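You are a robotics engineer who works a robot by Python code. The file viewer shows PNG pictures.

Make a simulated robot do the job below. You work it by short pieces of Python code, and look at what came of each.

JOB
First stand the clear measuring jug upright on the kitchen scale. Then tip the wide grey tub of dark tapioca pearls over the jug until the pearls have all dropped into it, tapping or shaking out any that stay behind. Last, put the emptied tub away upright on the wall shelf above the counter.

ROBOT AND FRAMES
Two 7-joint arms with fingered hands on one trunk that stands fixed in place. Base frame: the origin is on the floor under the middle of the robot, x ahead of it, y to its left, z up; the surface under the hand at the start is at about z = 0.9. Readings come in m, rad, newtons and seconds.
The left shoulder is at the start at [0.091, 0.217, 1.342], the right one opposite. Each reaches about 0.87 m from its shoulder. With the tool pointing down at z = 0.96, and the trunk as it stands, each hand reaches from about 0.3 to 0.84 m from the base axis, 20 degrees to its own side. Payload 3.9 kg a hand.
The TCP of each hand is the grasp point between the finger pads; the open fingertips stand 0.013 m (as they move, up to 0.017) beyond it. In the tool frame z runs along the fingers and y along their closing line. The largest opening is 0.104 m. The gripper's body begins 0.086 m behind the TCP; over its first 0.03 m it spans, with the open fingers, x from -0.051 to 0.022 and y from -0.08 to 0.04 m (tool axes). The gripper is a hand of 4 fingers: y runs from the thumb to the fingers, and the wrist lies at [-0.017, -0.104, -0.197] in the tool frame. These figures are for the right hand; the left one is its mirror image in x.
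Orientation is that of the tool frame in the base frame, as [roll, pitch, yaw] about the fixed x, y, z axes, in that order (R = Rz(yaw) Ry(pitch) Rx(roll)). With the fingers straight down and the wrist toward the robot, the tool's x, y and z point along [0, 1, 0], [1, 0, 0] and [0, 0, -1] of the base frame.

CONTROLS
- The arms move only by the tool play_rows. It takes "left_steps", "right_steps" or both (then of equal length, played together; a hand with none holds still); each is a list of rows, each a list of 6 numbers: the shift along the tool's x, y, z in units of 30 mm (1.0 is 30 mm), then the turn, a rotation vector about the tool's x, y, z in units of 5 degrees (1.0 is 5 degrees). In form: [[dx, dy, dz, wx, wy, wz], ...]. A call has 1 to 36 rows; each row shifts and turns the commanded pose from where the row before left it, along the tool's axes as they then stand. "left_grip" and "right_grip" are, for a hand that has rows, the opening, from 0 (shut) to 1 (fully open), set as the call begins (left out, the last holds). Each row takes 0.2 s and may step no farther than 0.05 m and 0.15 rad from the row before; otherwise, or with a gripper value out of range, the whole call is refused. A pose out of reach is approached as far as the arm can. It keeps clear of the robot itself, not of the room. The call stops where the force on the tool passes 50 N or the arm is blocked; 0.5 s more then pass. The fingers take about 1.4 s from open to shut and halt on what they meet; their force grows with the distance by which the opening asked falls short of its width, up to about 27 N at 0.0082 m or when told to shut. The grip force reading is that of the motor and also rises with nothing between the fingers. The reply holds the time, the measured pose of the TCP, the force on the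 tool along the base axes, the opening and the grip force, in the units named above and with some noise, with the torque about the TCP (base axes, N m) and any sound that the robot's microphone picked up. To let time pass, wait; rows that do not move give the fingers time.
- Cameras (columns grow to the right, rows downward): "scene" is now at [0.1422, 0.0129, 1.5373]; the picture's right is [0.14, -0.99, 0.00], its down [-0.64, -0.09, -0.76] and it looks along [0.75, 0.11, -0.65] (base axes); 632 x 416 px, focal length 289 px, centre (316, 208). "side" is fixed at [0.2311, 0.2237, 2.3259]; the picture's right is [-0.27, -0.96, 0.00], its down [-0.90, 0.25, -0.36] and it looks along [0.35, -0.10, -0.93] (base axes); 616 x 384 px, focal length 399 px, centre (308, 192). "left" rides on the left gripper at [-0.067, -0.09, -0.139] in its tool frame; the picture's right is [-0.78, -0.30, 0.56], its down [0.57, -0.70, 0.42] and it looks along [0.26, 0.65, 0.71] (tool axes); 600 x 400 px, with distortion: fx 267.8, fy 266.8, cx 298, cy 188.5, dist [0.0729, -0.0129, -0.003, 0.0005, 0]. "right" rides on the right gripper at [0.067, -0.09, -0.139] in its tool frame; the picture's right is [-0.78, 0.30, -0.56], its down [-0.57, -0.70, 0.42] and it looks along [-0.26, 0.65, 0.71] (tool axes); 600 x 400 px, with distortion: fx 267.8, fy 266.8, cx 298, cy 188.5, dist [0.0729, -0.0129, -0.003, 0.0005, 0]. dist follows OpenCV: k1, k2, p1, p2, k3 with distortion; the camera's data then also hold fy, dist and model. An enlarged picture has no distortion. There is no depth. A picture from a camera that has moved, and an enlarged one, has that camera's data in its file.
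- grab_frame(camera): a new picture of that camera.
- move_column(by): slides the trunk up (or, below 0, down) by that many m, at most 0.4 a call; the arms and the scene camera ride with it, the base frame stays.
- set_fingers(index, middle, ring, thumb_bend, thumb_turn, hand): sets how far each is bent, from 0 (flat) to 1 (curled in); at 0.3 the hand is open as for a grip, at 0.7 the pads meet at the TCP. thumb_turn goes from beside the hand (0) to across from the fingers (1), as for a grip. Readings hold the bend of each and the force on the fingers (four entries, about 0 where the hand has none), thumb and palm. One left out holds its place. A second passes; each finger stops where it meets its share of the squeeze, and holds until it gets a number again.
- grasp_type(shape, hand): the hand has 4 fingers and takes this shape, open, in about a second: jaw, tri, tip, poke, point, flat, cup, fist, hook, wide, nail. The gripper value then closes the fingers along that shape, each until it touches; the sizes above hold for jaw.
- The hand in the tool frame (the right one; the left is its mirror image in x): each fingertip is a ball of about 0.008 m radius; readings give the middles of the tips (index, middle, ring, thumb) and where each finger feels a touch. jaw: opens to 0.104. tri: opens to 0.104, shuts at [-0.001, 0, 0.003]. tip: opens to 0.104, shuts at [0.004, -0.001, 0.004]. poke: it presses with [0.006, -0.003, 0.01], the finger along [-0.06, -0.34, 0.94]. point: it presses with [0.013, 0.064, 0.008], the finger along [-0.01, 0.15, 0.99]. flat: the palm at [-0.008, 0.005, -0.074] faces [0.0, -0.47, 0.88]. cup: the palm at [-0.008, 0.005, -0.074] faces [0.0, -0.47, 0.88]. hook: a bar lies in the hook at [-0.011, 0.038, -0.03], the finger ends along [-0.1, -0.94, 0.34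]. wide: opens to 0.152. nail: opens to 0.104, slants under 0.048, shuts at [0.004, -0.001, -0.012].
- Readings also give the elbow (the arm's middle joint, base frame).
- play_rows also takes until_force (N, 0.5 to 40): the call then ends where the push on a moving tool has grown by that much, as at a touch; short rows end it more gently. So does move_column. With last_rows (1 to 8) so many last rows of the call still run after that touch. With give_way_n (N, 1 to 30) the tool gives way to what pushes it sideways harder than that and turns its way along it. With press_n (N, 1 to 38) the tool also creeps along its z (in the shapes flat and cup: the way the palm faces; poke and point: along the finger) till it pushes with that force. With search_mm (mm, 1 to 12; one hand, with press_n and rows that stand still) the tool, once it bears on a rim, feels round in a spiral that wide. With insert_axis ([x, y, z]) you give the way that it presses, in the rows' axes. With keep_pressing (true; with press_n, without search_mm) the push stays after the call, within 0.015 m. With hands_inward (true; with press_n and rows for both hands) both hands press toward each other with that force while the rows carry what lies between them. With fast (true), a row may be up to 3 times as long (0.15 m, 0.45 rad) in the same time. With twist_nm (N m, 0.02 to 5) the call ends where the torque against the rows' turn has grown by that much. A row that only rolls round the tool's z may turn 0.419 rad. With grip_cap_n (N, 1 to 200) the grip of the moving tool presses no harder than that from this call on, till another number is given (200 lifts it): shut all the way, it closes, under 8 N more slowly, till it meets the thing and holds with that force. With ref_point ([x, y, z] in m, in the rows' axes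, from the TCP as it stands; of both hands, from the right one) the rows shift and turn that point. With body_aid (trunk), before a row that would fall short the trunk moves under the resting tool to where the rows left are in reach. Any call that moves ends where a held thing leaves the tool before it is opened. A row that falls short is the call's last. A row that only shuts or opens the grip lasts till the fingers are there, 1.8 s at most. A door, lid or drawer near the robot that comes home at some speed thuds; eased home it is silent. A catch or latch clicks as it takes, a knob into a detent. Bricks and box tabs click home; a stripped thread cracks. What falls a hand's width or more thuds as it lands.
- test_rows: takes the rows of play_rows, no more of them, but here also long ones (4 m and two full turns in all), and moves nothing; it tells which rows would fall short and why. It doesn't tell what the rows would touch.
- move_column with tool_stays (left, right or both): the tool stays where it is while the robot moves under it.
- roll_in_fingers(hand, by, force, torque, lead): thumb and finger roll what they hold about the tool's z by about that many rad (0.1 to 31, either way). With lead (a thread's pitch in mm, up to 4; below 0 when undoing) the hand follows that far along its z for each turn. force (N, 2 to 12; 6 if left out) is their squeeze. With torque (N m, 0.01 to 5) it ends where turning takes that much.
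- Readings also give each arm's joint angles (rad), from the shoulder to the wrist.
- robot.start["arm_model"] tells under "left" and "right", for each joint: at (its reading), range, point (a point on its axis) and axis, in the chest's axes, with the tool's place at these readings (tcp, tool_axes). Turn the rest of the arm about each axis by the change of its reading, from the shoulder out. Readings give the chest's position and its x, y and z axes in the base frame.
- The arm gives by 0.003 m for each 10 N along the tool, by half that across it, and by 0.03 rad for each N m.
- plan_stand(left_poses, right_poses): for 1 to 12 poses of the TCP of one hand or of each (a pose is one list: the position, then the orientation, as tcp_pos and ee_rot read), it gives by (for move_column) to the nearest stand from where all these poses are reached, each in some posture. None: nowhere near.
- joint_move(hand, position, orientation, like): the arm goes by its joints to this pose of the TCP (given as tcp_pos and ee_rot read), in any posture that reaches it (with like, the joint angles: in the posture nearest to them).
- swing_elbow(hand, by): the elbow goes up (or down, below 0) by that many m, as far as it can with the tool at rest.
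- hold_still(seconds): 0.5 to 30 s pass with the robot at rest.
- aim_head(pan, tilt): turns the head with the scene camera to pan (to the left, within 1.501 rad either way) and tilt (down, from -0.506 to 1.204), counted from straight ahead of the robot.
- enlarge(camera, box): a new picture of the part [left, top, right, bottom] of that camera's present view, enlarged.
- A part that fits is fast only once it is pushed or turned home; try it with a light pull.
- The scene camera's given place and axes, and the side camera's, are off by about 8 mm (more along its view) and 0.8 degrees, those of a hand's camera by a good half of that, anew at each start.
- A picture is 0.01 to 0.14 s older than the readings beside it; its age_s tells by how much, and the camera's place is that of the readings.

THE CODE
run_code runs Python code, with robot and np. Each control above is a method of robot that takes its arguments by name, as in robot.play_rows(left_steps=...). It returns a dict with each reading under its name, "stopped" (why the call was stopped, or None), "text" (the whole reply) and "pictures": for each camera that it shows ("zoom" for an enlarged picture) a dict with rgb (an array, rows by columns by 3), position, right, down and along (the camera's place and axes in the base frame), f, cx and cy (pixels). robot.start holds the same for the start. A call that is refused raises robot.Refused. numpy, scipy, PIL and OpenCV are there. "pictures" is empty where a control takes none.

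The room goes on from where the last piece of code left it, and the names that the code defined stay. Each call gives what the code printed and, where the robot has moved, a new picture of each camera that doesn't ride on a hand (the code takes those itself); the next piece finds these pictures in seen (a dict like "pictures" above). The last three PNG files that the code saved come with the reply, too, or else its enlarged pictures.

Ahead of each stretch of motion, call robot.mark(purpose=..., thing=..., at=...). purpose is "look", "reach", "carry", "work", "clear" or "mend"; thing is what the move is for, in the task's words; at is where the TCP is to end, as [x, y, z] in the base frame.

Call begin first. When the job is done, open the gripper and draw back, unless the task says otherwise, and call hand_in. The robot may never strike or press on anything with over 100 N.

Request:
begin()

```text
The code runs in /workdir/runs/start0.
time: 0.0
left_tcp_pos: [0.5563, 0.2422, 1.521]
left_ee_rot: [-3.141, -0.001, 1.571]
left_ft_force: [0.7, -0.6, -0.4]
left_torque: [0.03, 0.01, -0.03]
left_width: 0.1042
left_gripper_force: 0.0
left_shape: jaw
left_bend: [0.3, 0.3, 0.3, 0.3, 0.98]
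left_finger forces: [0.0, 0.1, 0.0, 0.0, 0.0, 0.0]
left_fingertips: [[-0.0122, 0.0588, 0.0025], [0.011, 0.0602, 0.0042], [0.0358, 0.06, 0.0003], [-0.0002, -0.0597, 0.001]]
left_joint angles: [1.593, 1.105, -0.483, 1.611, 1.328, -2.011, 0.724]
left_elbow: [0.2993, 0.3995, 1.431]
right_tcp_pos: [0.5533, -0.2215, 1.5235]
right_ee_rot: [3.141, 0.0, 1.571]
right_ft_force: [0.4, -0.3, 0.8]
right_torque: [-0.02, 0.0, 0.0]
right_width: 0.1037
right_gripper_force: 0.1
right_shape: jaw
right_bend: [0.3, 0.3, 0.3, 0.3, 0.98]
right_finger forces: [0.0, 0.0, 0.1, 0.0, 0.1, 0.1]
right_fingertips: [[0.012, 0.0587, 0.0032], [-0.012, 0.0594, 0.0043], [-0.0354, 0.0589, -0.0001], [0.0003, -0.061, 0.0015]]
right_joint angles: [1.632, 1.084, -0.52, 1.62, 1.342, -2.011, 0.771]
right_elbow: [0.307, -0.3896, 1.4373]
trunk travel left (down, up): [-0.775, 0.165]
chest position: [0.0008, 0.0003, 1.3224]
chest axes: [[1.0, -0.0002, -0.0002], [0.0002, 1.0, 0.0], [0.0002, 0.0, 1.0]]
head pan, tilt: [0.14, 0.705]
at 0 s; pictures: scene, side
```

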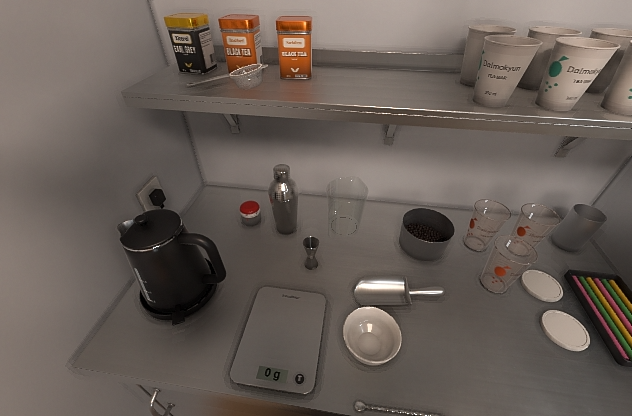

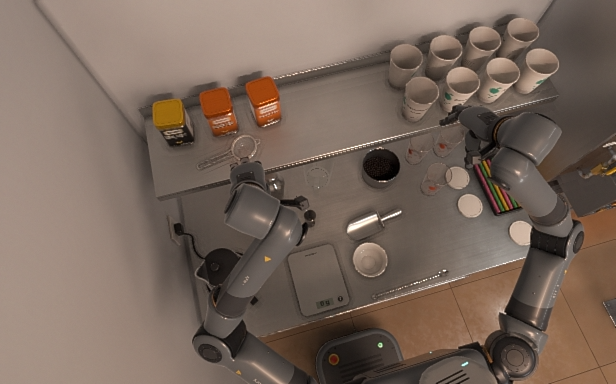

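```python
import numpy as np, cv2
from PIL import Image
print(robot.start.keys())
for k,v in robot.start['pictures'].items():
    print(k,{a:b for a,b in v.items() if a!='rgb'})
print(robot.start['arm_model'])
Z={}
def zoom(cam,box,name):
    r=robot.enlarge(camera=cam,box=box)
    p=r['pictures']['zoom']
    Z[name]=p
    Image.fromarray(p['rgb']).save(name+'.png')
    print(name,p['rgb'].shape,{a:b for a,b in p.items() if a!='rgb'})
    return p
zoom('scene',[300,160,405,260],'s_jug')
zoom('scene',[380,190,485,275],'s_tub')
zoom('scene',[210,270,350,410],'s_scale')
```

```text
dict_keys(['stopped', 'text', 'time', 'left_tcp_pos', 'left_ee_rot', 'left_ft_force', 'left_torque', 'left_width', 'left_gripper_force', 'left_shape', 'left_bend', 'left_finger forces', 'left_fingertips', 'left_joint angles', 'left_elbow', 'right_tcp_pos', 'right_ee_rot', 'right_ft_force', 'right_torque', 'right_width', 'right_gripper_force', 'right_shape', 'right_bend', 'right_finger forces', 'right_fingertips', 'right_joint angles', 'right_elbow', 'trunk travel left (down, up)', 'chest position', 'chest axes', 'head pan, tilt', 'pictures', 'arm_model'])
scene {'position': array([0.1422, 0.0129, 1.5373]), 'right': array([ 0.139 , -0.9903,  0.    ]), 'down': array([-0.6416, -0.09  , -0.7618]), 'along': array([ 0.7544,  0.1059, -0.6479]), 'f': 289.3, 'cx': 316.0, 'cy': 208.0, 'age_s': 0.051}
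right {'position': array([ 0.4642, -0.1531,  1.6625]), 'right': array([ 0.2968, -0.7754,  0.5573]), 'down': array([-0.7015, -0.573 , -0.4238]), 'along': array([ 0.6479, -0.2652, -0.714 ]), 'f': 267.8, 'cx': 298.0, 'cy': 188.5, 'fy': 266.8, 'dist': array([ 0.0729, -0.0129, -0.003 ,  0.0005,  0.    ]), 'model': 'radial', 'age_s': 0.019}
left {'position': array([0.4667, 0.176 , 1.6624]), 'right': array([-0.2966, -0.7754, -0.5575]), 'down': array([-0.701 ,  0.5732, -0.4243]), 'along': array([ 0.6486,  0.265 , -0.7135]), 'f': 267.8, 'cx': 298.0, 'cy': 188.5, 'fy': 266.8, 'dist': array([ 0.0729, -0.0129, -0.003 ,  0.0005,  0.    ]), 'model': 'radial', 'age_s': 0.048}
side {'position': array([0.2311, 0.2237, 2.3259]), 'right': array([-0.2676, -0.9635,  0.    ]), 'down': array([-0.8996,  0.2498, -0.3583]), 'along': array([ 0.3452, -0.0959, -0.9336]), 'f': 399.1, 'cx': 308.0, 'cy': 192.0, 'age_s': 0.097}
{'left': {'at': [1.59366, 1.10514, -0.48311, 1.61181, 1.32837, -2.0101, 0.72344], 'range': [[-1.15192, 2.96706], [-0.40143, 2.56563], [-2.56563, 2.56563], [0.03491, 2.51327], [-2.86234, 2.86234], [-2.00713, 2.00713], [-3.00197, 3.00197]], 'point': [[0.0697, 0.1535, 0.0001], [0.0903, 0.2168, 0.0202], [0.1504, 0.2762, 0.04], [0.2999, 0.3976, 0.1088], [0.3521, 0.3519, 0.1981], [0.4509, 0.2593, 0.396], [0.484, 0.2593, 0.3521]], 'axis': [[0.0001, -0.9553, -0.2955], [-0.0231, -0.2955, 0.9551], [-0.6927, -0.6841, -0.2284], [0.649, -0.4533, -0.611], [-0.2858, 0.599, -0.748], [-0.5286, -0.7496, -0.3983], [-0.6019, 0.0001, 0.7986]], 'slides': [False, False, False, False, False, False, False], 'tcp': [0.5554, 0.2424, 0.1994], 'tool_axes': [[-0.0001, 1.0, -0.0002], [1.0, 0.0001, 0.0001], [0.0001, -0.0002, -1.0]]}, 'right': {'at': [1.63171, 1.08367, -0.52081, 1.62001, 1.34251, -2.0101, 0.77091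], 'range': [[-1.15192, 2.96706], [-0.40143, 2.56563], [-2.56563, 2.56563], [0.03491, 2.51327], [-2.86234, 2.86234], [-2.00713, 2.00713], [-3.00197, 3.00197]], 'point': [[0.0697, -0.1536, 0.0001], [0.0902, -0.2166, 0.0209], [0.1516, -0.274, 0.0426], [0.3035, -0.3901, 0.1153], [0.3536, -0.3401, 0.2035], [0.4487, -0.2381, 0.3986], [0.4818, -0.2381, 0.3546]], 'axis': [[-0.0001, -0.9553, 0.2955], [0.0611, -0.295, -0.9536], [0.7069, -0.6617, 0.2499], [-0.6416, -0.4511, 0.6203], [0.2625, 0.6307, 0.7303], [0.5567, -0.7171, 0.4192], [0.6017, 0.0002, -0.7987]], 'slides': [False, False, False, False, False, False, False], 'tcp': [0.5531, -0.2213, 0.202], 'tool_axes': [[-0.0002, 1.0, 0.0], [1.0, 0.0002, -0.0002], [-0.0002, 0.0, -1.0]]}}
s_jug (416, 632, 3) {'position': array([0.1422, 0.0129, 1.5373]), 'right': array([ 0.139 , -0.9903,  0.    ]), 'down': array([-0.6416, -0.09  , -0.7618]), 'along': array([ 0.7544,  0.1059, -0.6479]), 'f': 1203.6, 'cx': 164.2, 'cy': 199.7, 'age_s': 0.051}
s_tub (416, 632, 3) {'position': array([0.1422, 0.0129, 1.5373]), 'right': array([ 0.139 , -0.9903,  0.    ]), 'down': array([-0.6416, -0.09  , -0.7618]), 'along': array([ 0.7544,  0.1059, -0.6479]), 'f': 1416.0, 'cx': -254.2, 'cy': 88.1, 'age_s': 0.051}
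s_scale (416, 632, 3) {'position': array([0.1422, 0.0129, 1.5373]), 'right': array([ 0.139 , -0.9903,  0.    ]), 'down': array([-0.6416, -0.09  , -0.7618]), 'along': array([ 0.7544,  0.1059, -0.6479]), 'f': 859.7, 'cx': 423.0, 'cy': -184.2, 'age_s': 0.051}
at 0 s; pictures: s_jug.png, s_tub.png, s_scale.png
```

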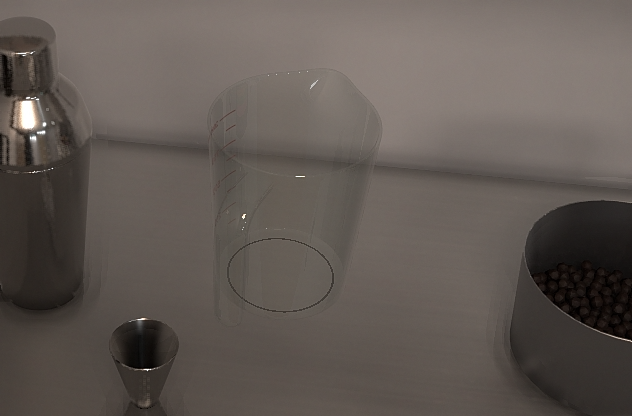

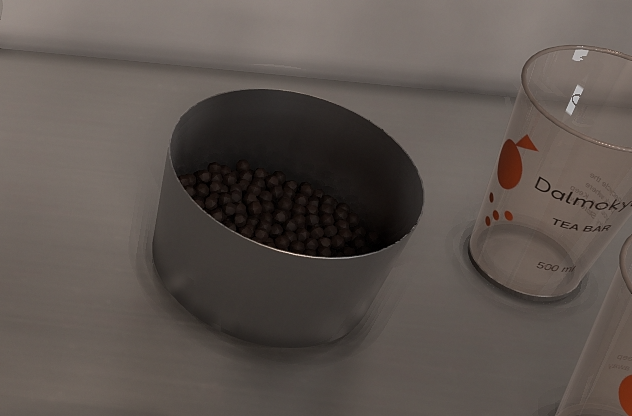

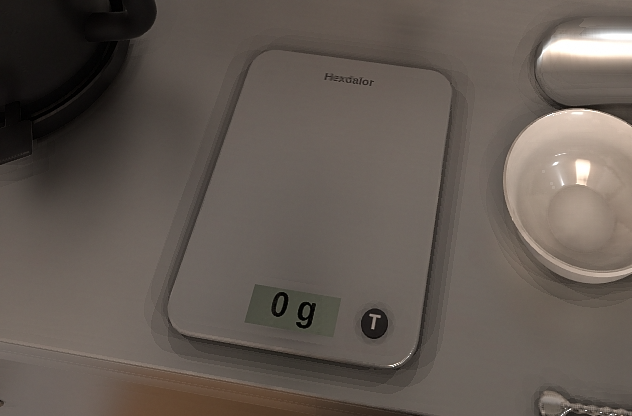

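```python
zoom('side',[285,150,355,210],'d_jug')
Image.fromarray(robot.start['pictures']['left']['rgb']).save('l0.png')
Image.fromarray(robot.start['pictures']['right']['rgb']).save('r0.png')
```

```text
d_jug (384, 616, 3) {'position': array([0.2311, 0.2237, 2.3259]), 'right': array([-0.2676, -0.9635,  0.    ]), 'down': array([-0.8996,  0.2498, -0.3583]), 'along': array([ 0.3452, -0.0959, -0.9336]), 'f': 2554.0, 'cx': 231.2, 'cy': 268.8, 'age_s': 0.097}
at 0 s; pictures: d_jug.png, l0.png, r0.png
```

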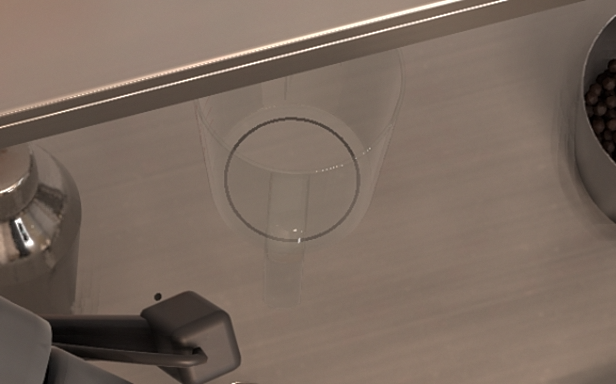

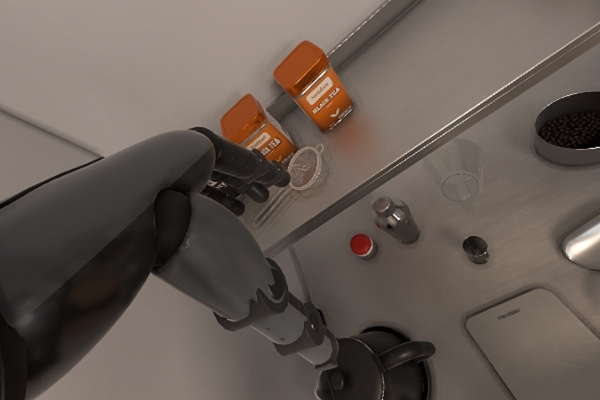

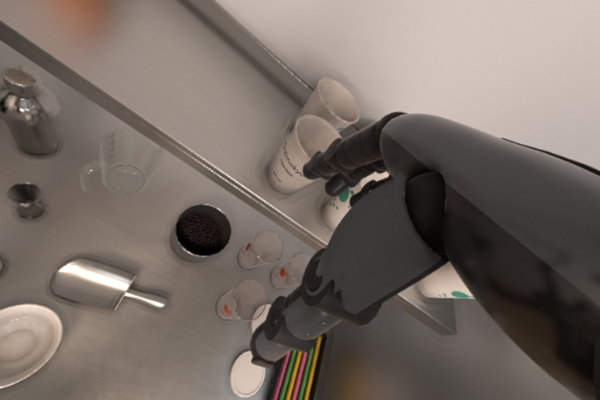

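```python
def enh(name,lo=1,hi=99,scale=2):
    a=Z[name]['rgb'].astype(np.float32)
    l,h=np.percentile(a,lo),np.percentile(a,hi)
    a=np.clip((a-l)/(h-l),0,1)*255
    im=Image.fromarray(a.astype(np.uint8)).resize((a.shape[1]*scale,a.shape[0]*scale),Image.BICUBIC)
    im.save(name+'.png')
zoom('right',[70,110,180,215],'r_jug'); enh('r_jug',3,97)
zoom('left',[410,125,510,215],'l_jug'); enh('l_jug',3,97)
zoom('scene',[310,168,390,248],'s_jug2'); enh('s_jug2',1,99.5)
```

```text
r_jug (396, 600, 3) {'position': array([ 0.4642, -0.1531,  1.6625]), 'right': array([ 0.2968, -0.7754,  0.5573]), 'down': array([-0.7015, -0.573 , -0.4238]), 'along': array([ 0.6479, -0.2652, -0.714 ]), 'f': 1023.7, 'cx': 939.6, 'cy': 294.6, 'age_s': 0.019}
l_jug (396, 600, 3) {'position': array([0.4667, 0.176 , 1.6624]), 'right': array([-0.2966, -0.7754, -0.5575]), 'down': array([-0.701 ,  0.5732, -0.4243]), 'along': array([ 0.6486,  0.265 , -0.7135]), 'f': 1192.3, 'cx': -399.4, 'cy': 278.0, 'age_s': 0.048}
s_jug2 (416, 632, 3) {'position': array([0.1422, 0.0129, 1.5373]), 'right': array([ 0.139 , -0.9903,  0.    ]), 'down': array([-0.6416, -0.09  , -0.7618]), 'along': array([ 0.7544,  0.1059, -0.6479]), 'f': 1504.5, 'cx': 139.2, 'cy': 208.0, 'age_s': 0.051}
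at 0 s; pictures: r_jug.png, l_jug.png, s_jug2.png
```

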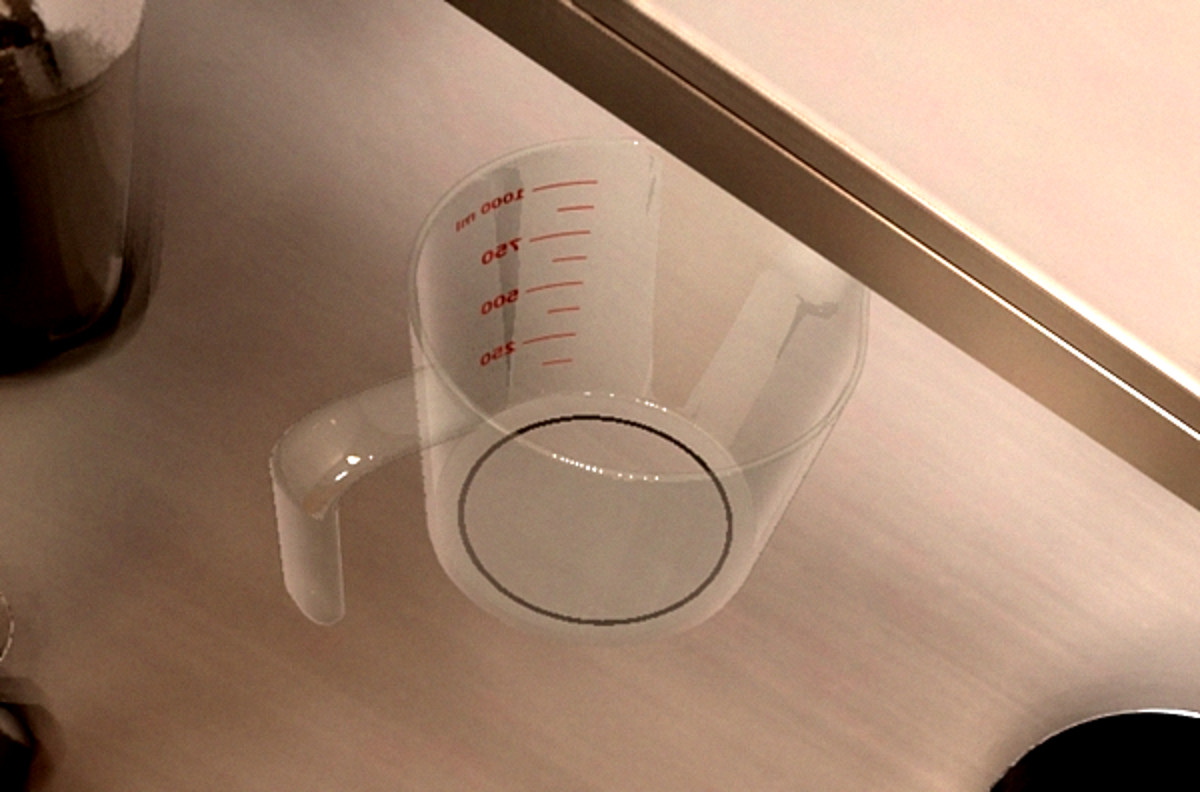

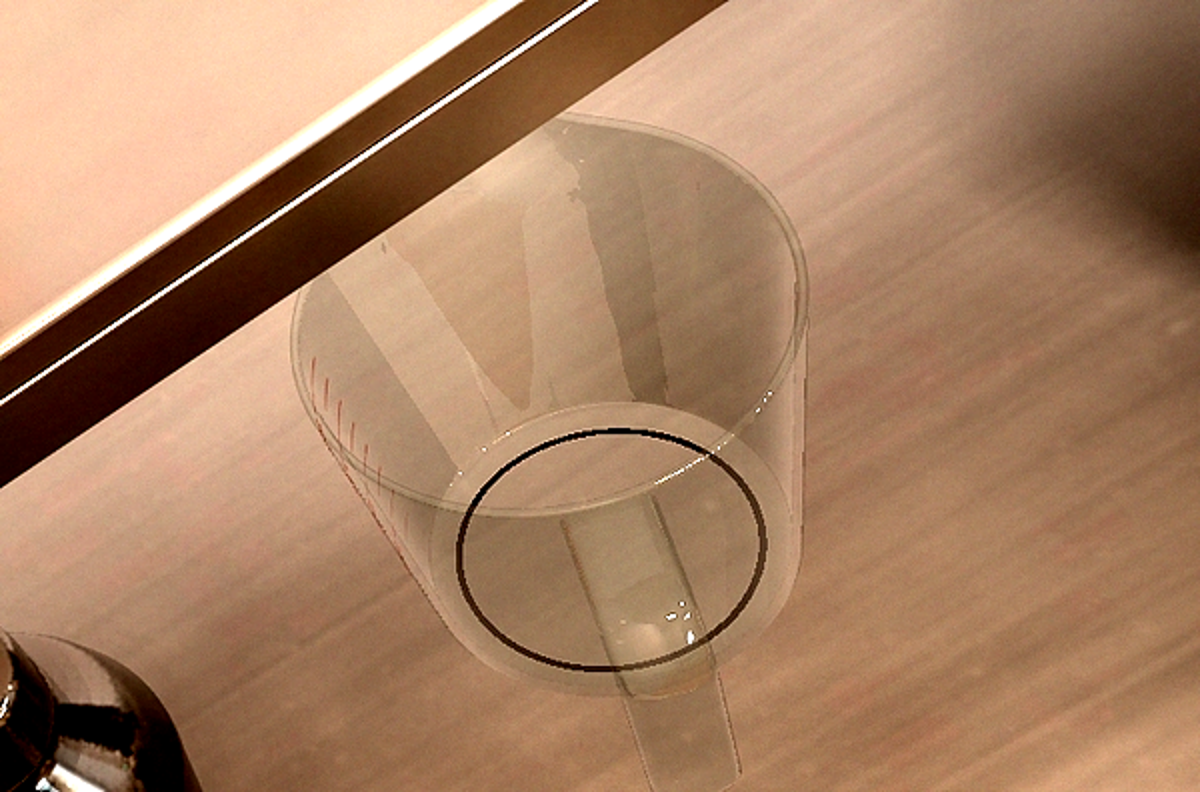

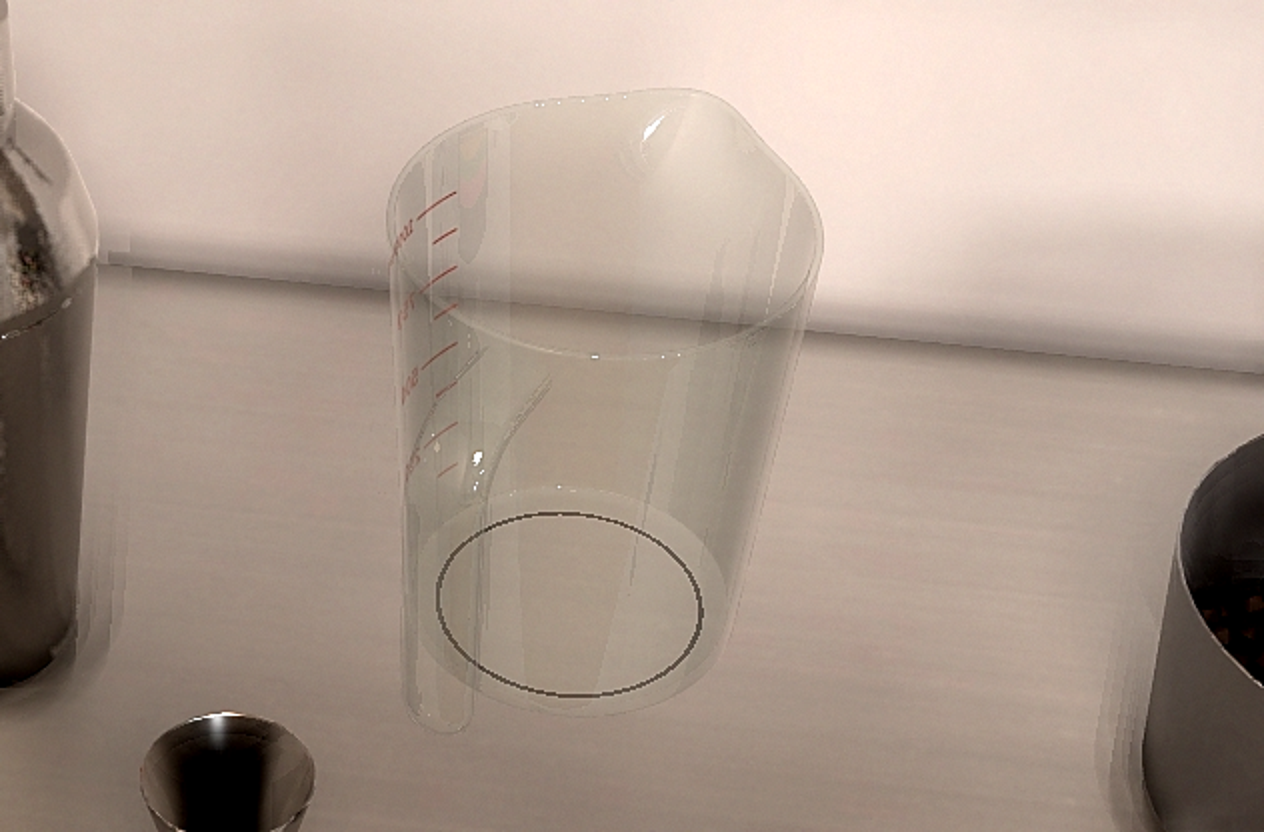

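```python
def ray(p,u,v):
    if 'dist' in p and p.get('dist') is not None:
        K=np.array([[p['f'],0,p['cx']],[0,p['fy'],p['cy']],[0,0,1]])
        x,y=cv2.undistortPoints(np.array([[[u,v]]],float),K,np.array(p['dist']))[0,0]
    else:
        x=(u-p['cx'])/p['f']; y=(v-p['cy'])/p['f']
    d=np.array(p['along'])+x*np.array(p['right'])+y*np.array(p['down'])
    return np.array(p['position']),d/np.linalg.norm(d)
def proj(p,X):
    X=np.atleast_2d(X)-np.array(p['position'])
    x=X@np.array(p['right']);y=X@np.array(p['down']);z=X@np.array(p['along'])
    x=x/z;y=y/z
    if 'dist' in p and p.get('dist') is not None:
        k1,k2,p1,p2,k3=p['dist'];r2=x*x+y*y
        q=1+k1*r2+k2*r2**2+k3*r2**3
        x,y=x*q+2*p1*x*y+p2*(r2+2*x*x), y*q+p1*(r2+2*y*y)+2*p2*x*y
        return np.c_[p['cx']+p['f']*x,p['cy']+p['fy']*y]
    return np.c_[p['cx']+p['f']*x,p['cy']+p['f']*y]
def onz(p,u,v,z):
    o,d=ray(p,u,v); return o+d*(z-o[2])/d[2]
def tri(obs):
    A=np.zeros((3,3));b=np.zeros(3);rs=[]
    for p,u,v in obs:
        o,d=ray(p,u,v);M=np.eye(3)-np.outer(d,d);A+=M;b+=M@o;rs.append((o,M))
    X=np.linalg.solve(A,b)
    return X,[round(float(np.linalg.norm(M@(X-o))),4) for o,M in rs]
np.set_printoptions(precision=4,suppress=True,linewidth=150)
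print('ring centre',tri([(Z['r_jug'],596/2,520/2),(Z['l_jug'],612/2,550/2),(Z['s_jug2'],570/2,605/2),(Z['d_jug'],292,179)]))
print('handle end',tri([(Z['r_jug'],318/2,606/2),(Z['s_jug2'],440/2,715/2),(Z['l_jug'],692/2,775/2),(Z['d_jug'],283,298)]))
zoom('right',[155,190,250,275],'r_tub'); enh('r_tub',0,100)
zoom('left',[515,80,600,175],'l_tub'); enh('l_tub',0,100)
zoom('side',[345,135,420,200],'d_tub'); enh('d_tub',0,100)
```

```text
ring centre (array([0.8181, 0.0239, 0.8878]), [0.0043, 0.0072, 0.0074, 0.0079])
handle end (array([0.7323, 0.0559, 0.9211]), [0.0017, 0.0066, 0.0081, 0.0073])
r_tub (396, 600, 3) {'position': array([ 0.4642, -0.1531,  1.6625]), 'right': array([ 0.2968, -0.7754,  0.5573]), 'down': array([-0.7015, -0.573 , -0.4238]), 'along': array([ 0.6479, -0.2652, -0.714 ]), 'f': 1249.6, 'cx': 738.7, 'cy': -7.1, 'age_s': 0.019}
l_tub (396, 600, 3) {'position': array([0.4667, 0.176 , 1.6624]), 'right': array([-0.2966, -0.7754, -0.5575]), 'down': array([-0.701 ,  0.5732, -0.4243]), 'along': array([ 0.6486,  0.265 , -0.7135]), 'f': 1160.8, 'cx': -755.3, 'cy': 447.2, 'age_s': 0.048}
d_tub (384, 616, 3) {'position': array([0.2311, 0.2237, 2.3259]), 'right': array([-0.2676, -0.9635,  0.    ]), 'down': array([-0.8996,  0.2498, -0.3583]), 'along': array([ 0.3452, -0.0959, -0.9336]), 'f': 2357.5, 'cx': -132.1, 'cy': 336.7, 'age_s': 0.097}
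at 0 s; pictures: r_tub.png, l_tub.png, d_tub.png
```

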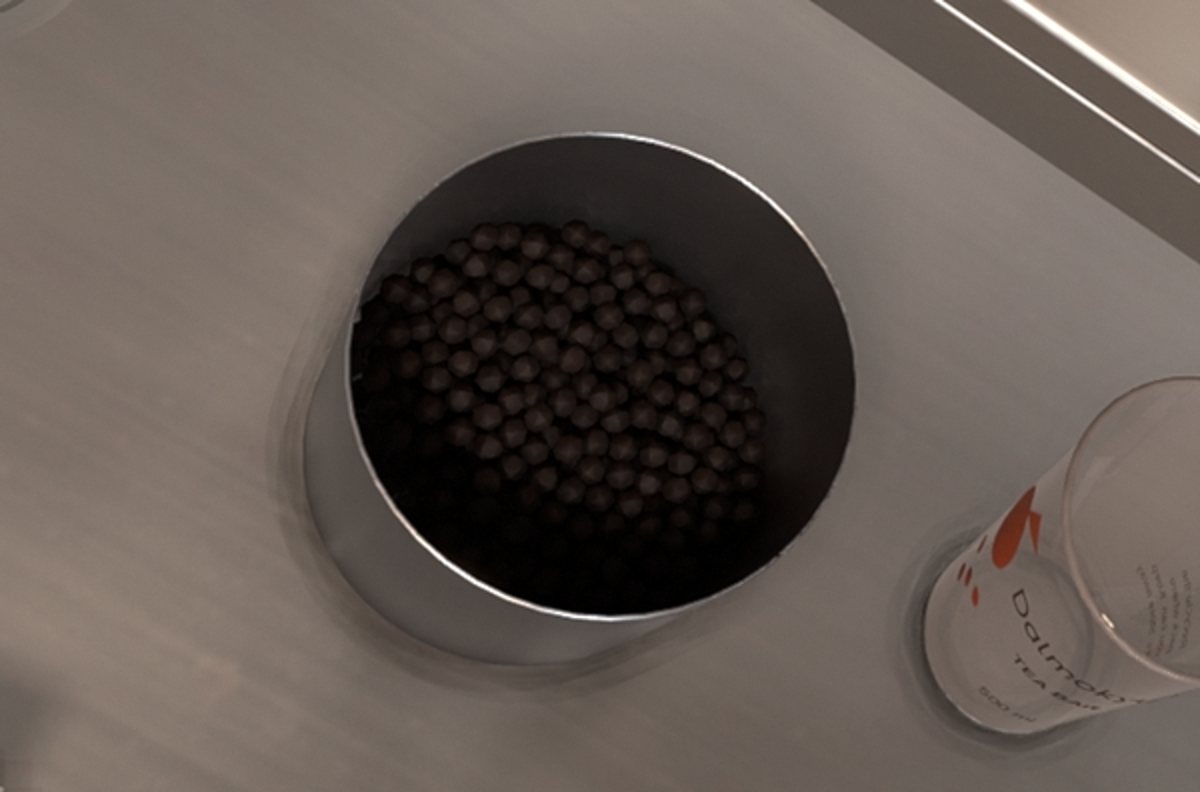

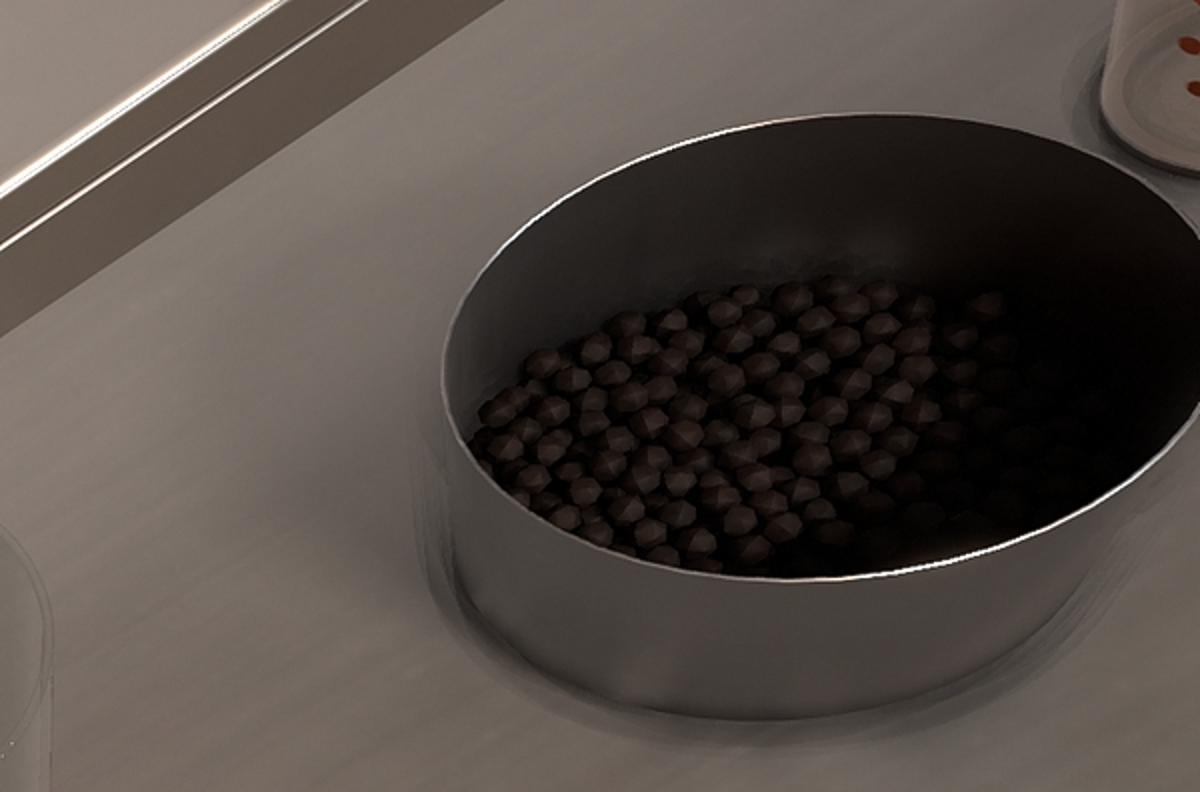

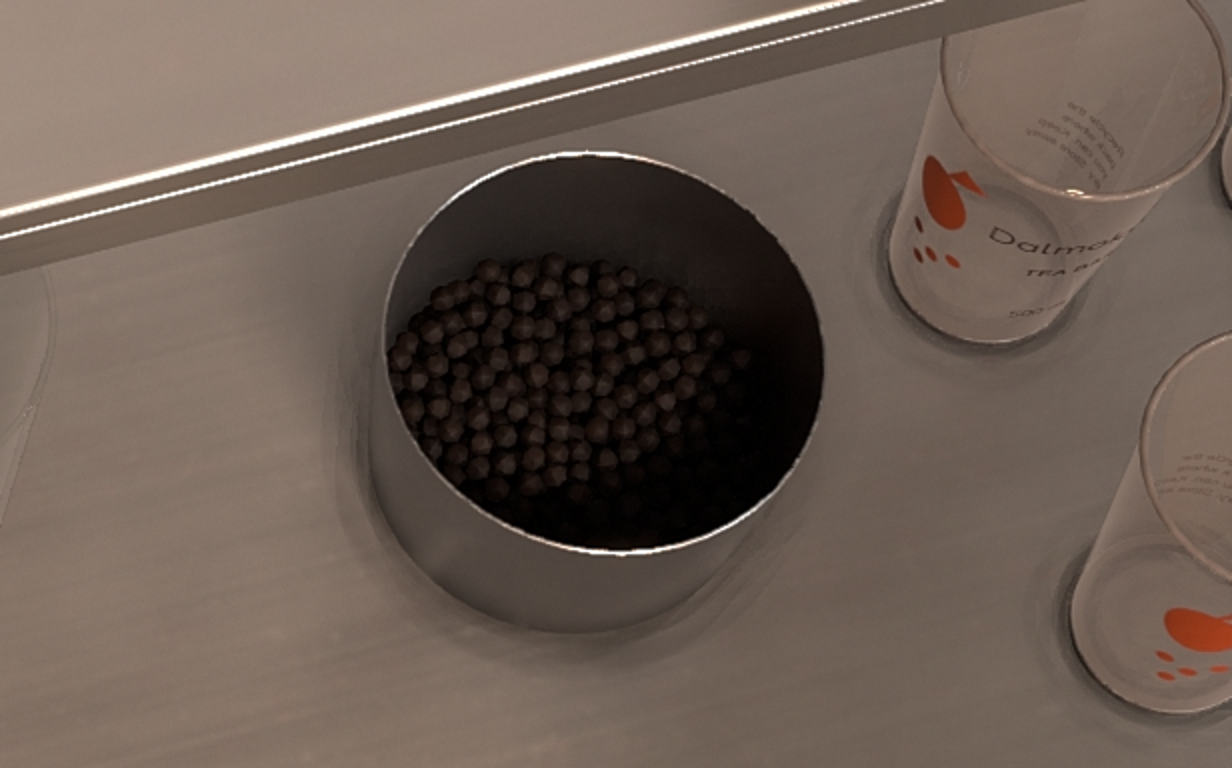

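```python
zoom('left',[440,260,600,400],'l_scale'); enh('l_scale',0,100)
zoom('side',[275,230,400,325],'d_scale'); enh('d_scale',0,100)
zoom('scene',[220,265,420,405],'s_scale2'); enh('s_scale2',0,100)
```

```text
l_scale (396, 600, 3) {'position': array([0.4667, 0.176 , 1.6624]), 'right': array([-0.2966, -0.7754, -0.5575]), 'down': array([-0.701 ,  0.5732, -0.4243]), 'along': array([ 0.6486,  0.265 , -0.7135]), 'f': 783.9, 'cx': -312.2, 'cy': -199.4, 'age_s': 0.048}
d_scale (384, 616, 3) {'position': array([0.2311, 0.2237, 2.3259]), 'right': array([-0.2676, -0.9635,  0.    ]), 'down': array([-0.8996,  0.2498, -0.3583]), 'along': array([ 0.3452, -0.0959, -0.9336]), 'f': 1613.1, 'cx': 188.8, 'cy': -153.6, 'age_s': 0.097}
s_scale2 (416, 632, 3) {'position': array([0.1422, 0.0129, 1.5373]), 'right': array([ 0.139 , -0.9903,  0.    ]), 'down': array([-0.6416, -0.09  , -0.7618]), 'along': array([ 0.7544,  0.1059, -0.6479]), 'f': 859.7, 'cx': 304.1, 'cy': -169.4, 'age_s': 0.051}
at 0 s; pictures: l_scale.png, d_scale.png, s_scale2.png
```

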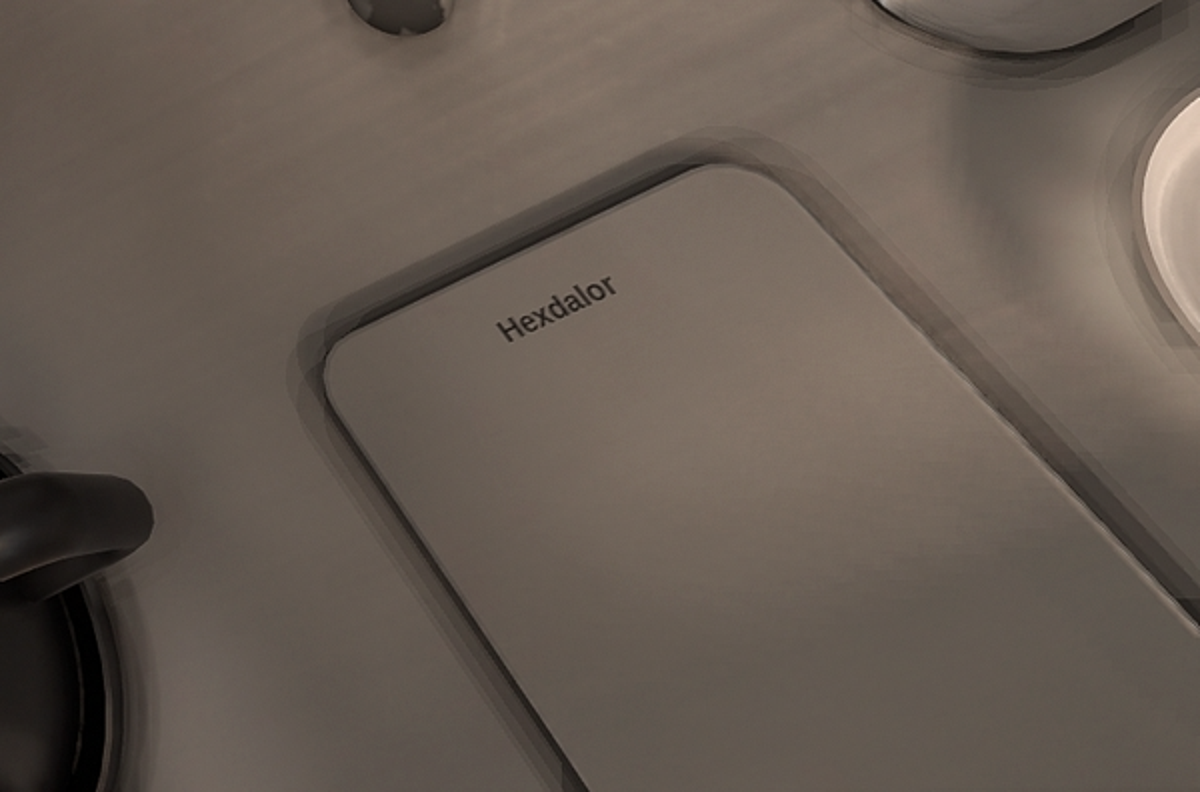

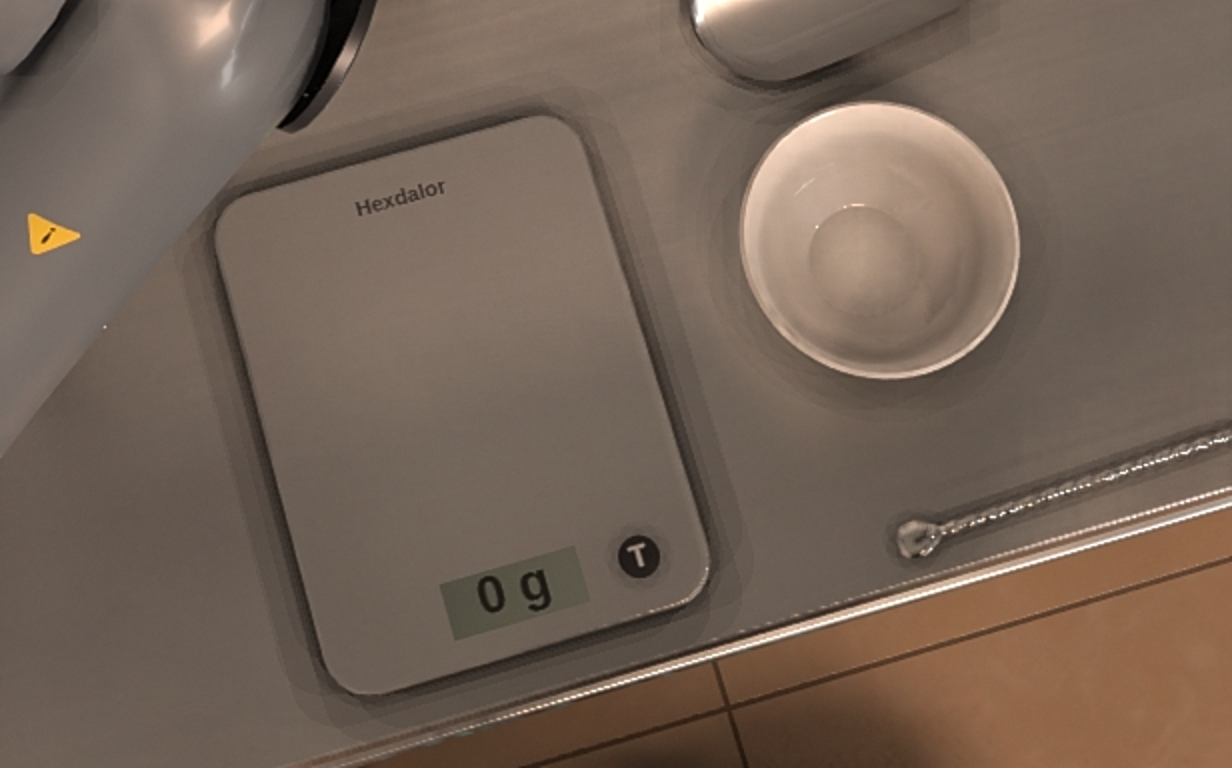

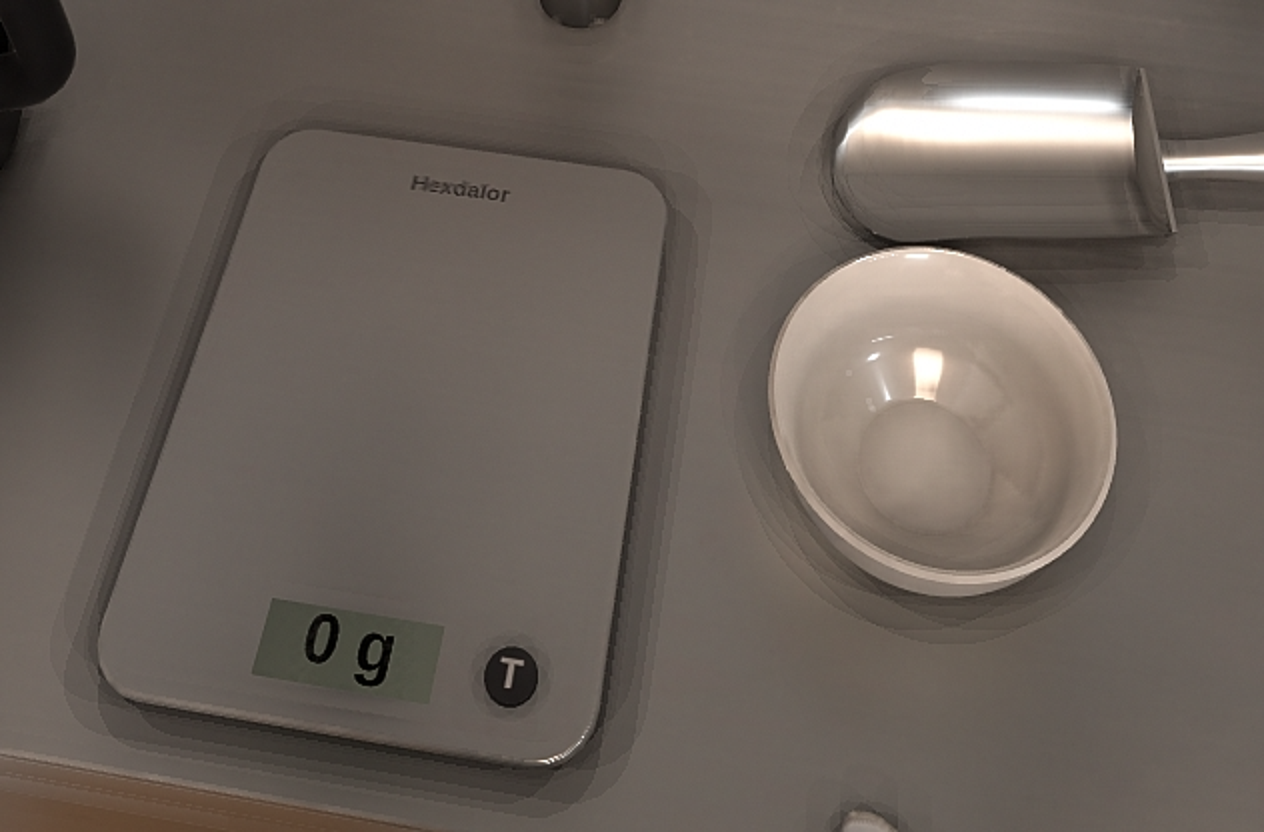

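```python
zoom('left',[335,180,505,290],'l_shk'); enh('l_shk',0,100)
zoom('scene',[225,155,375,280],'s_shk'); enh('s_shk',0,100)
zoom('right',[0,60,190,330],'r_shk'); enh('r_shk',0,100)
```

```text
l_shk (396, 600, 3) {'position': array([0.4667, 0.176 , 1.6624]), 'right': array([-0.2966, -0.7754, -0.5575]), 'down': array([-0.701 ,  0.5732, -0.4243]), 'along': array([ 0.6486,  0.265 , -0.7135]), 'f': 967.1, 'cx': -126.5, 'cy': 30.5, 'age_s': 0.048}
s_shk (416, 632, 3) {'position': array([0.1422, 0.0129, 1.5373]), 'right': array([ 0.139 , -0.9903,  0.    ]), 'down': array([-0.6416, -0.09  , -0.7618]), 'along': array([ 0.7544,  0.1059, -0.6479]), 'f': 962.9, 'cx': 369.2, 'cy': 176.4, 'age_s': 0.051}
r_shk (396, 600, 3) {'position': array([ 0.4642, -0.1531,  1.6625]), 'right': array([ 0.2968, -0.7754,  0.5573]), 'down': array([-0.7015, -0.573 , -0.4238]), 'along': array([ 0.6479, -0.2652, -0.714 ]), 'f': 401.3, 'cx': 468.4, 'cy': 187.6, 'age_s': 0.019}
at 0 s; pictures: l_shk.png, s_shk.png, r_shk.png
```

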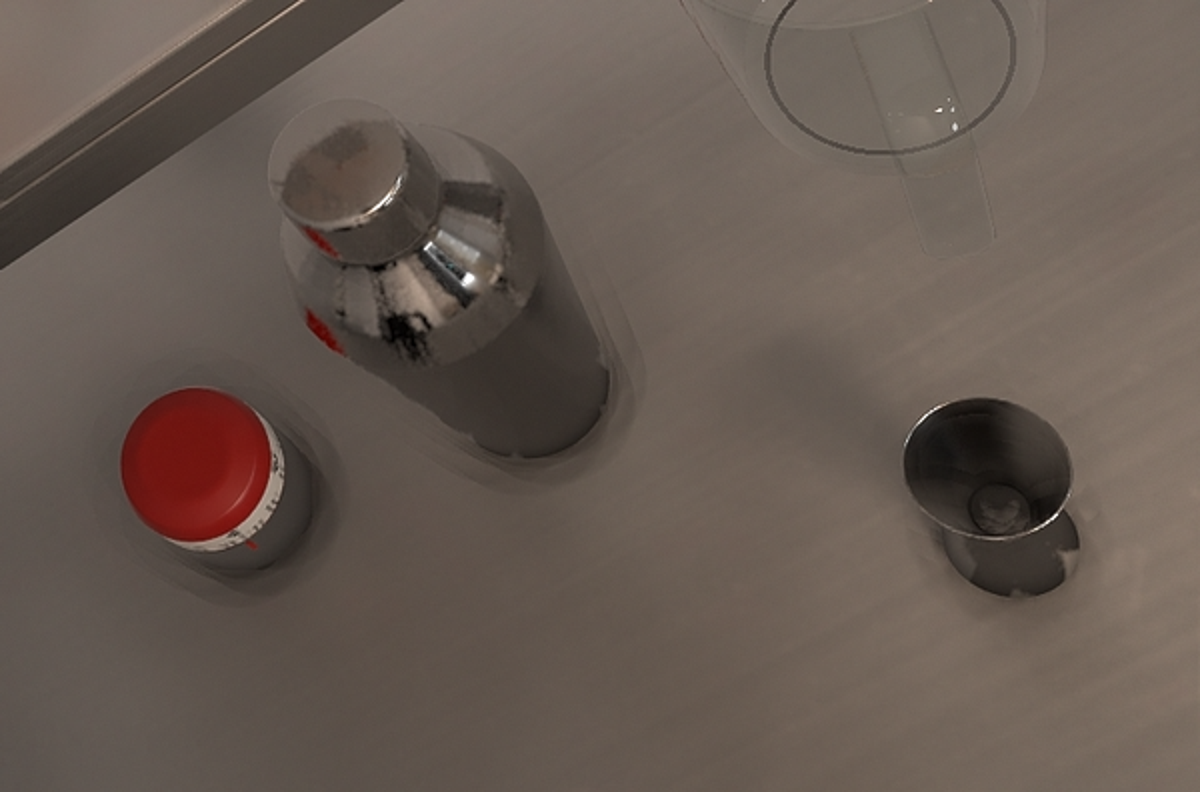

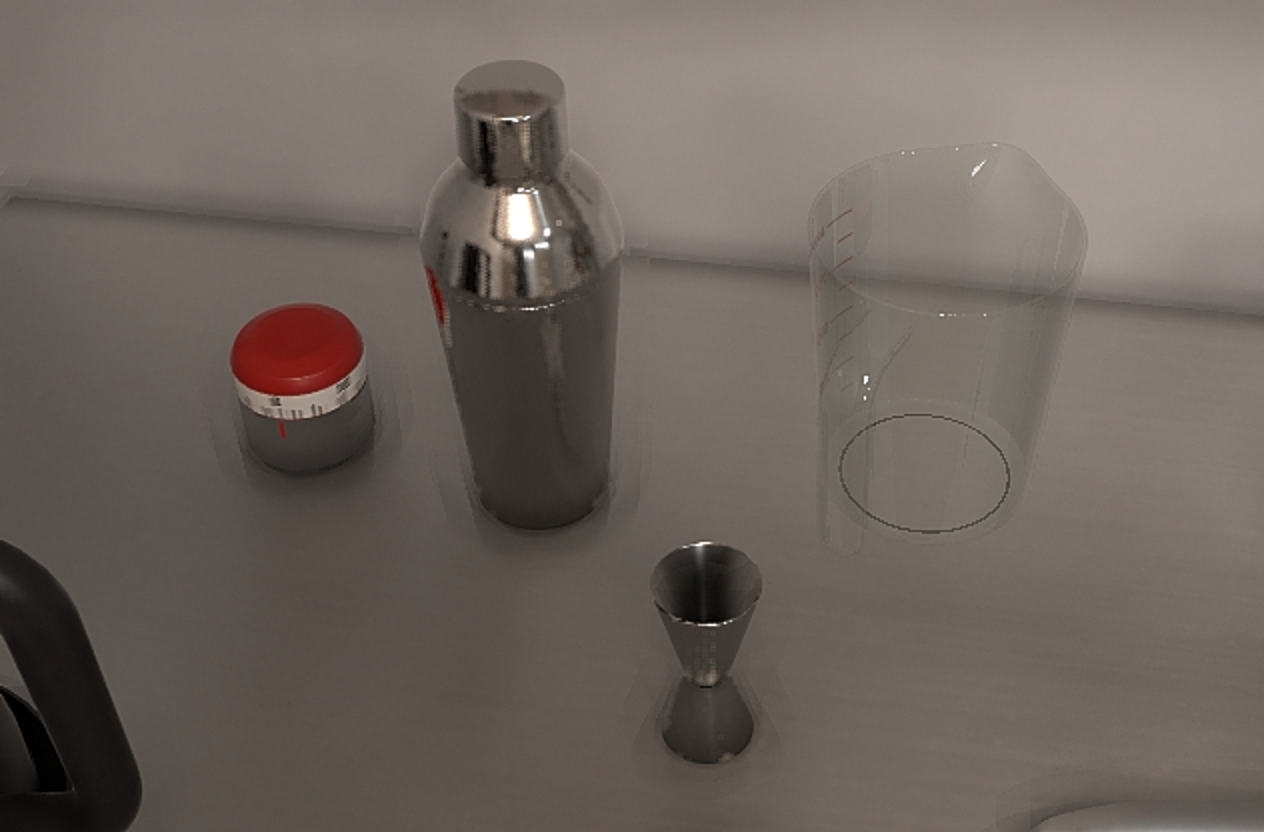

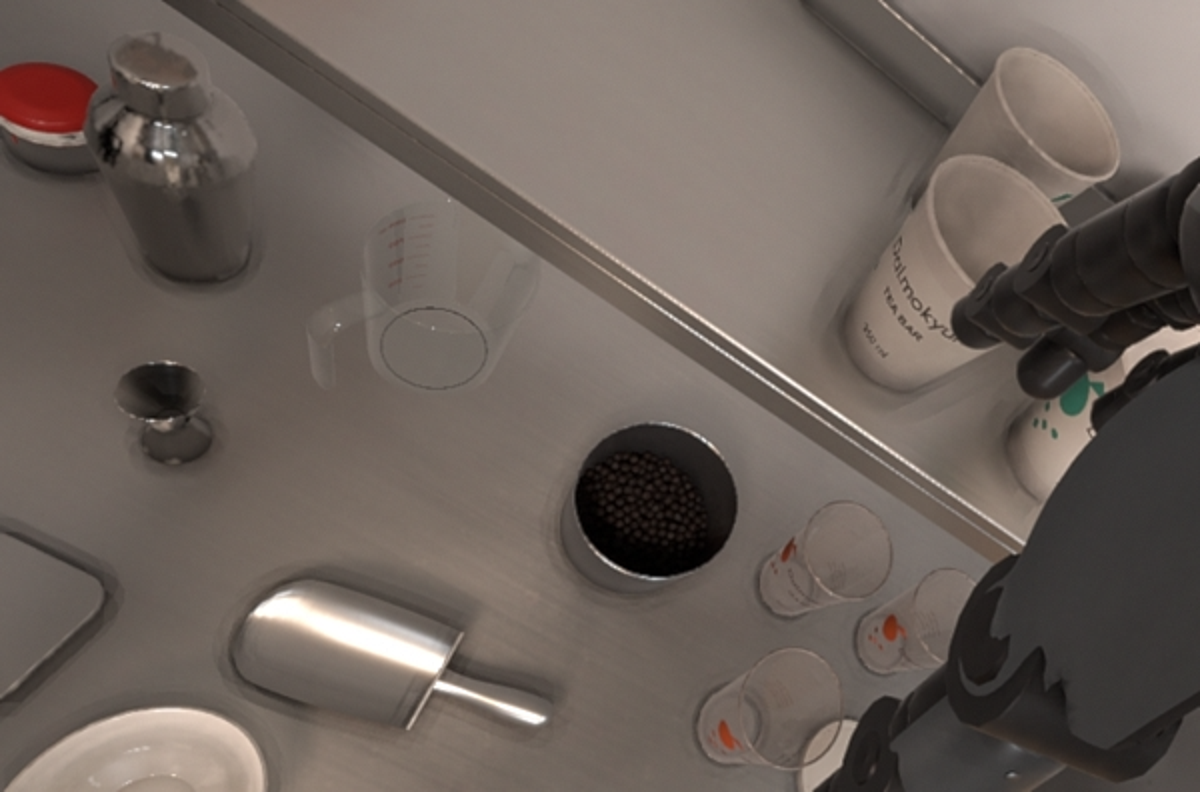

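```python
zoom('left',[210,30,400,200],'l_tin'); enh('l_tin',0,100)
zoom('scene',[110,0,330,140],'s_tin'); enh('s_tin',0,100)
zoom('side',[135,65,315,205],'d_tin'); enh('d_tin',0,100)
```

```text
l_tin (396, 600, 3) {'position': array([0.4667, 0.176 , 1.6624]), 'right': array([-0.2966, -0.7754, -0.5575]), 'down': array([-0.701 ,  0.5732, -0.4243]), 'along': array([ 0.6486,  0.265 , -0.7135]), 'f': 637.3, 'cx': 283.8, 'cy': 368.1, 'age_s': 0.048}
s_tin (416, 632, 3) {'position': array([0.1422, 0.0129, 1.5373]), 'right': array([ 0.139 , -0.9903,  0.    ]), 'down': array([-0.6416, -0.09  , -0.7618]), 'along': array([ 0.7544,  0.1059, -0.6479]), 'f': 831.1, 'cx': 591.8, 'cy': 597.5, 'age_s': 0.051}
d_tin (384, 616, 3) {'position': array([0.2311, 0.2237, 2.3259]), 'right': array([-0.2676, -0.9635,  0.    ]), 'down': array([-0.8996,  0.2498, -0.3583]), 'along': array([ 0.3452, -0.0959, -0.9336]), 'f': 1094.6, 'cx': 535.7, 'cy': 348.3, 'age_s': 0.097}
at 0 s; pictures: l_tin.png, s_tin.png, d_tin.png
```

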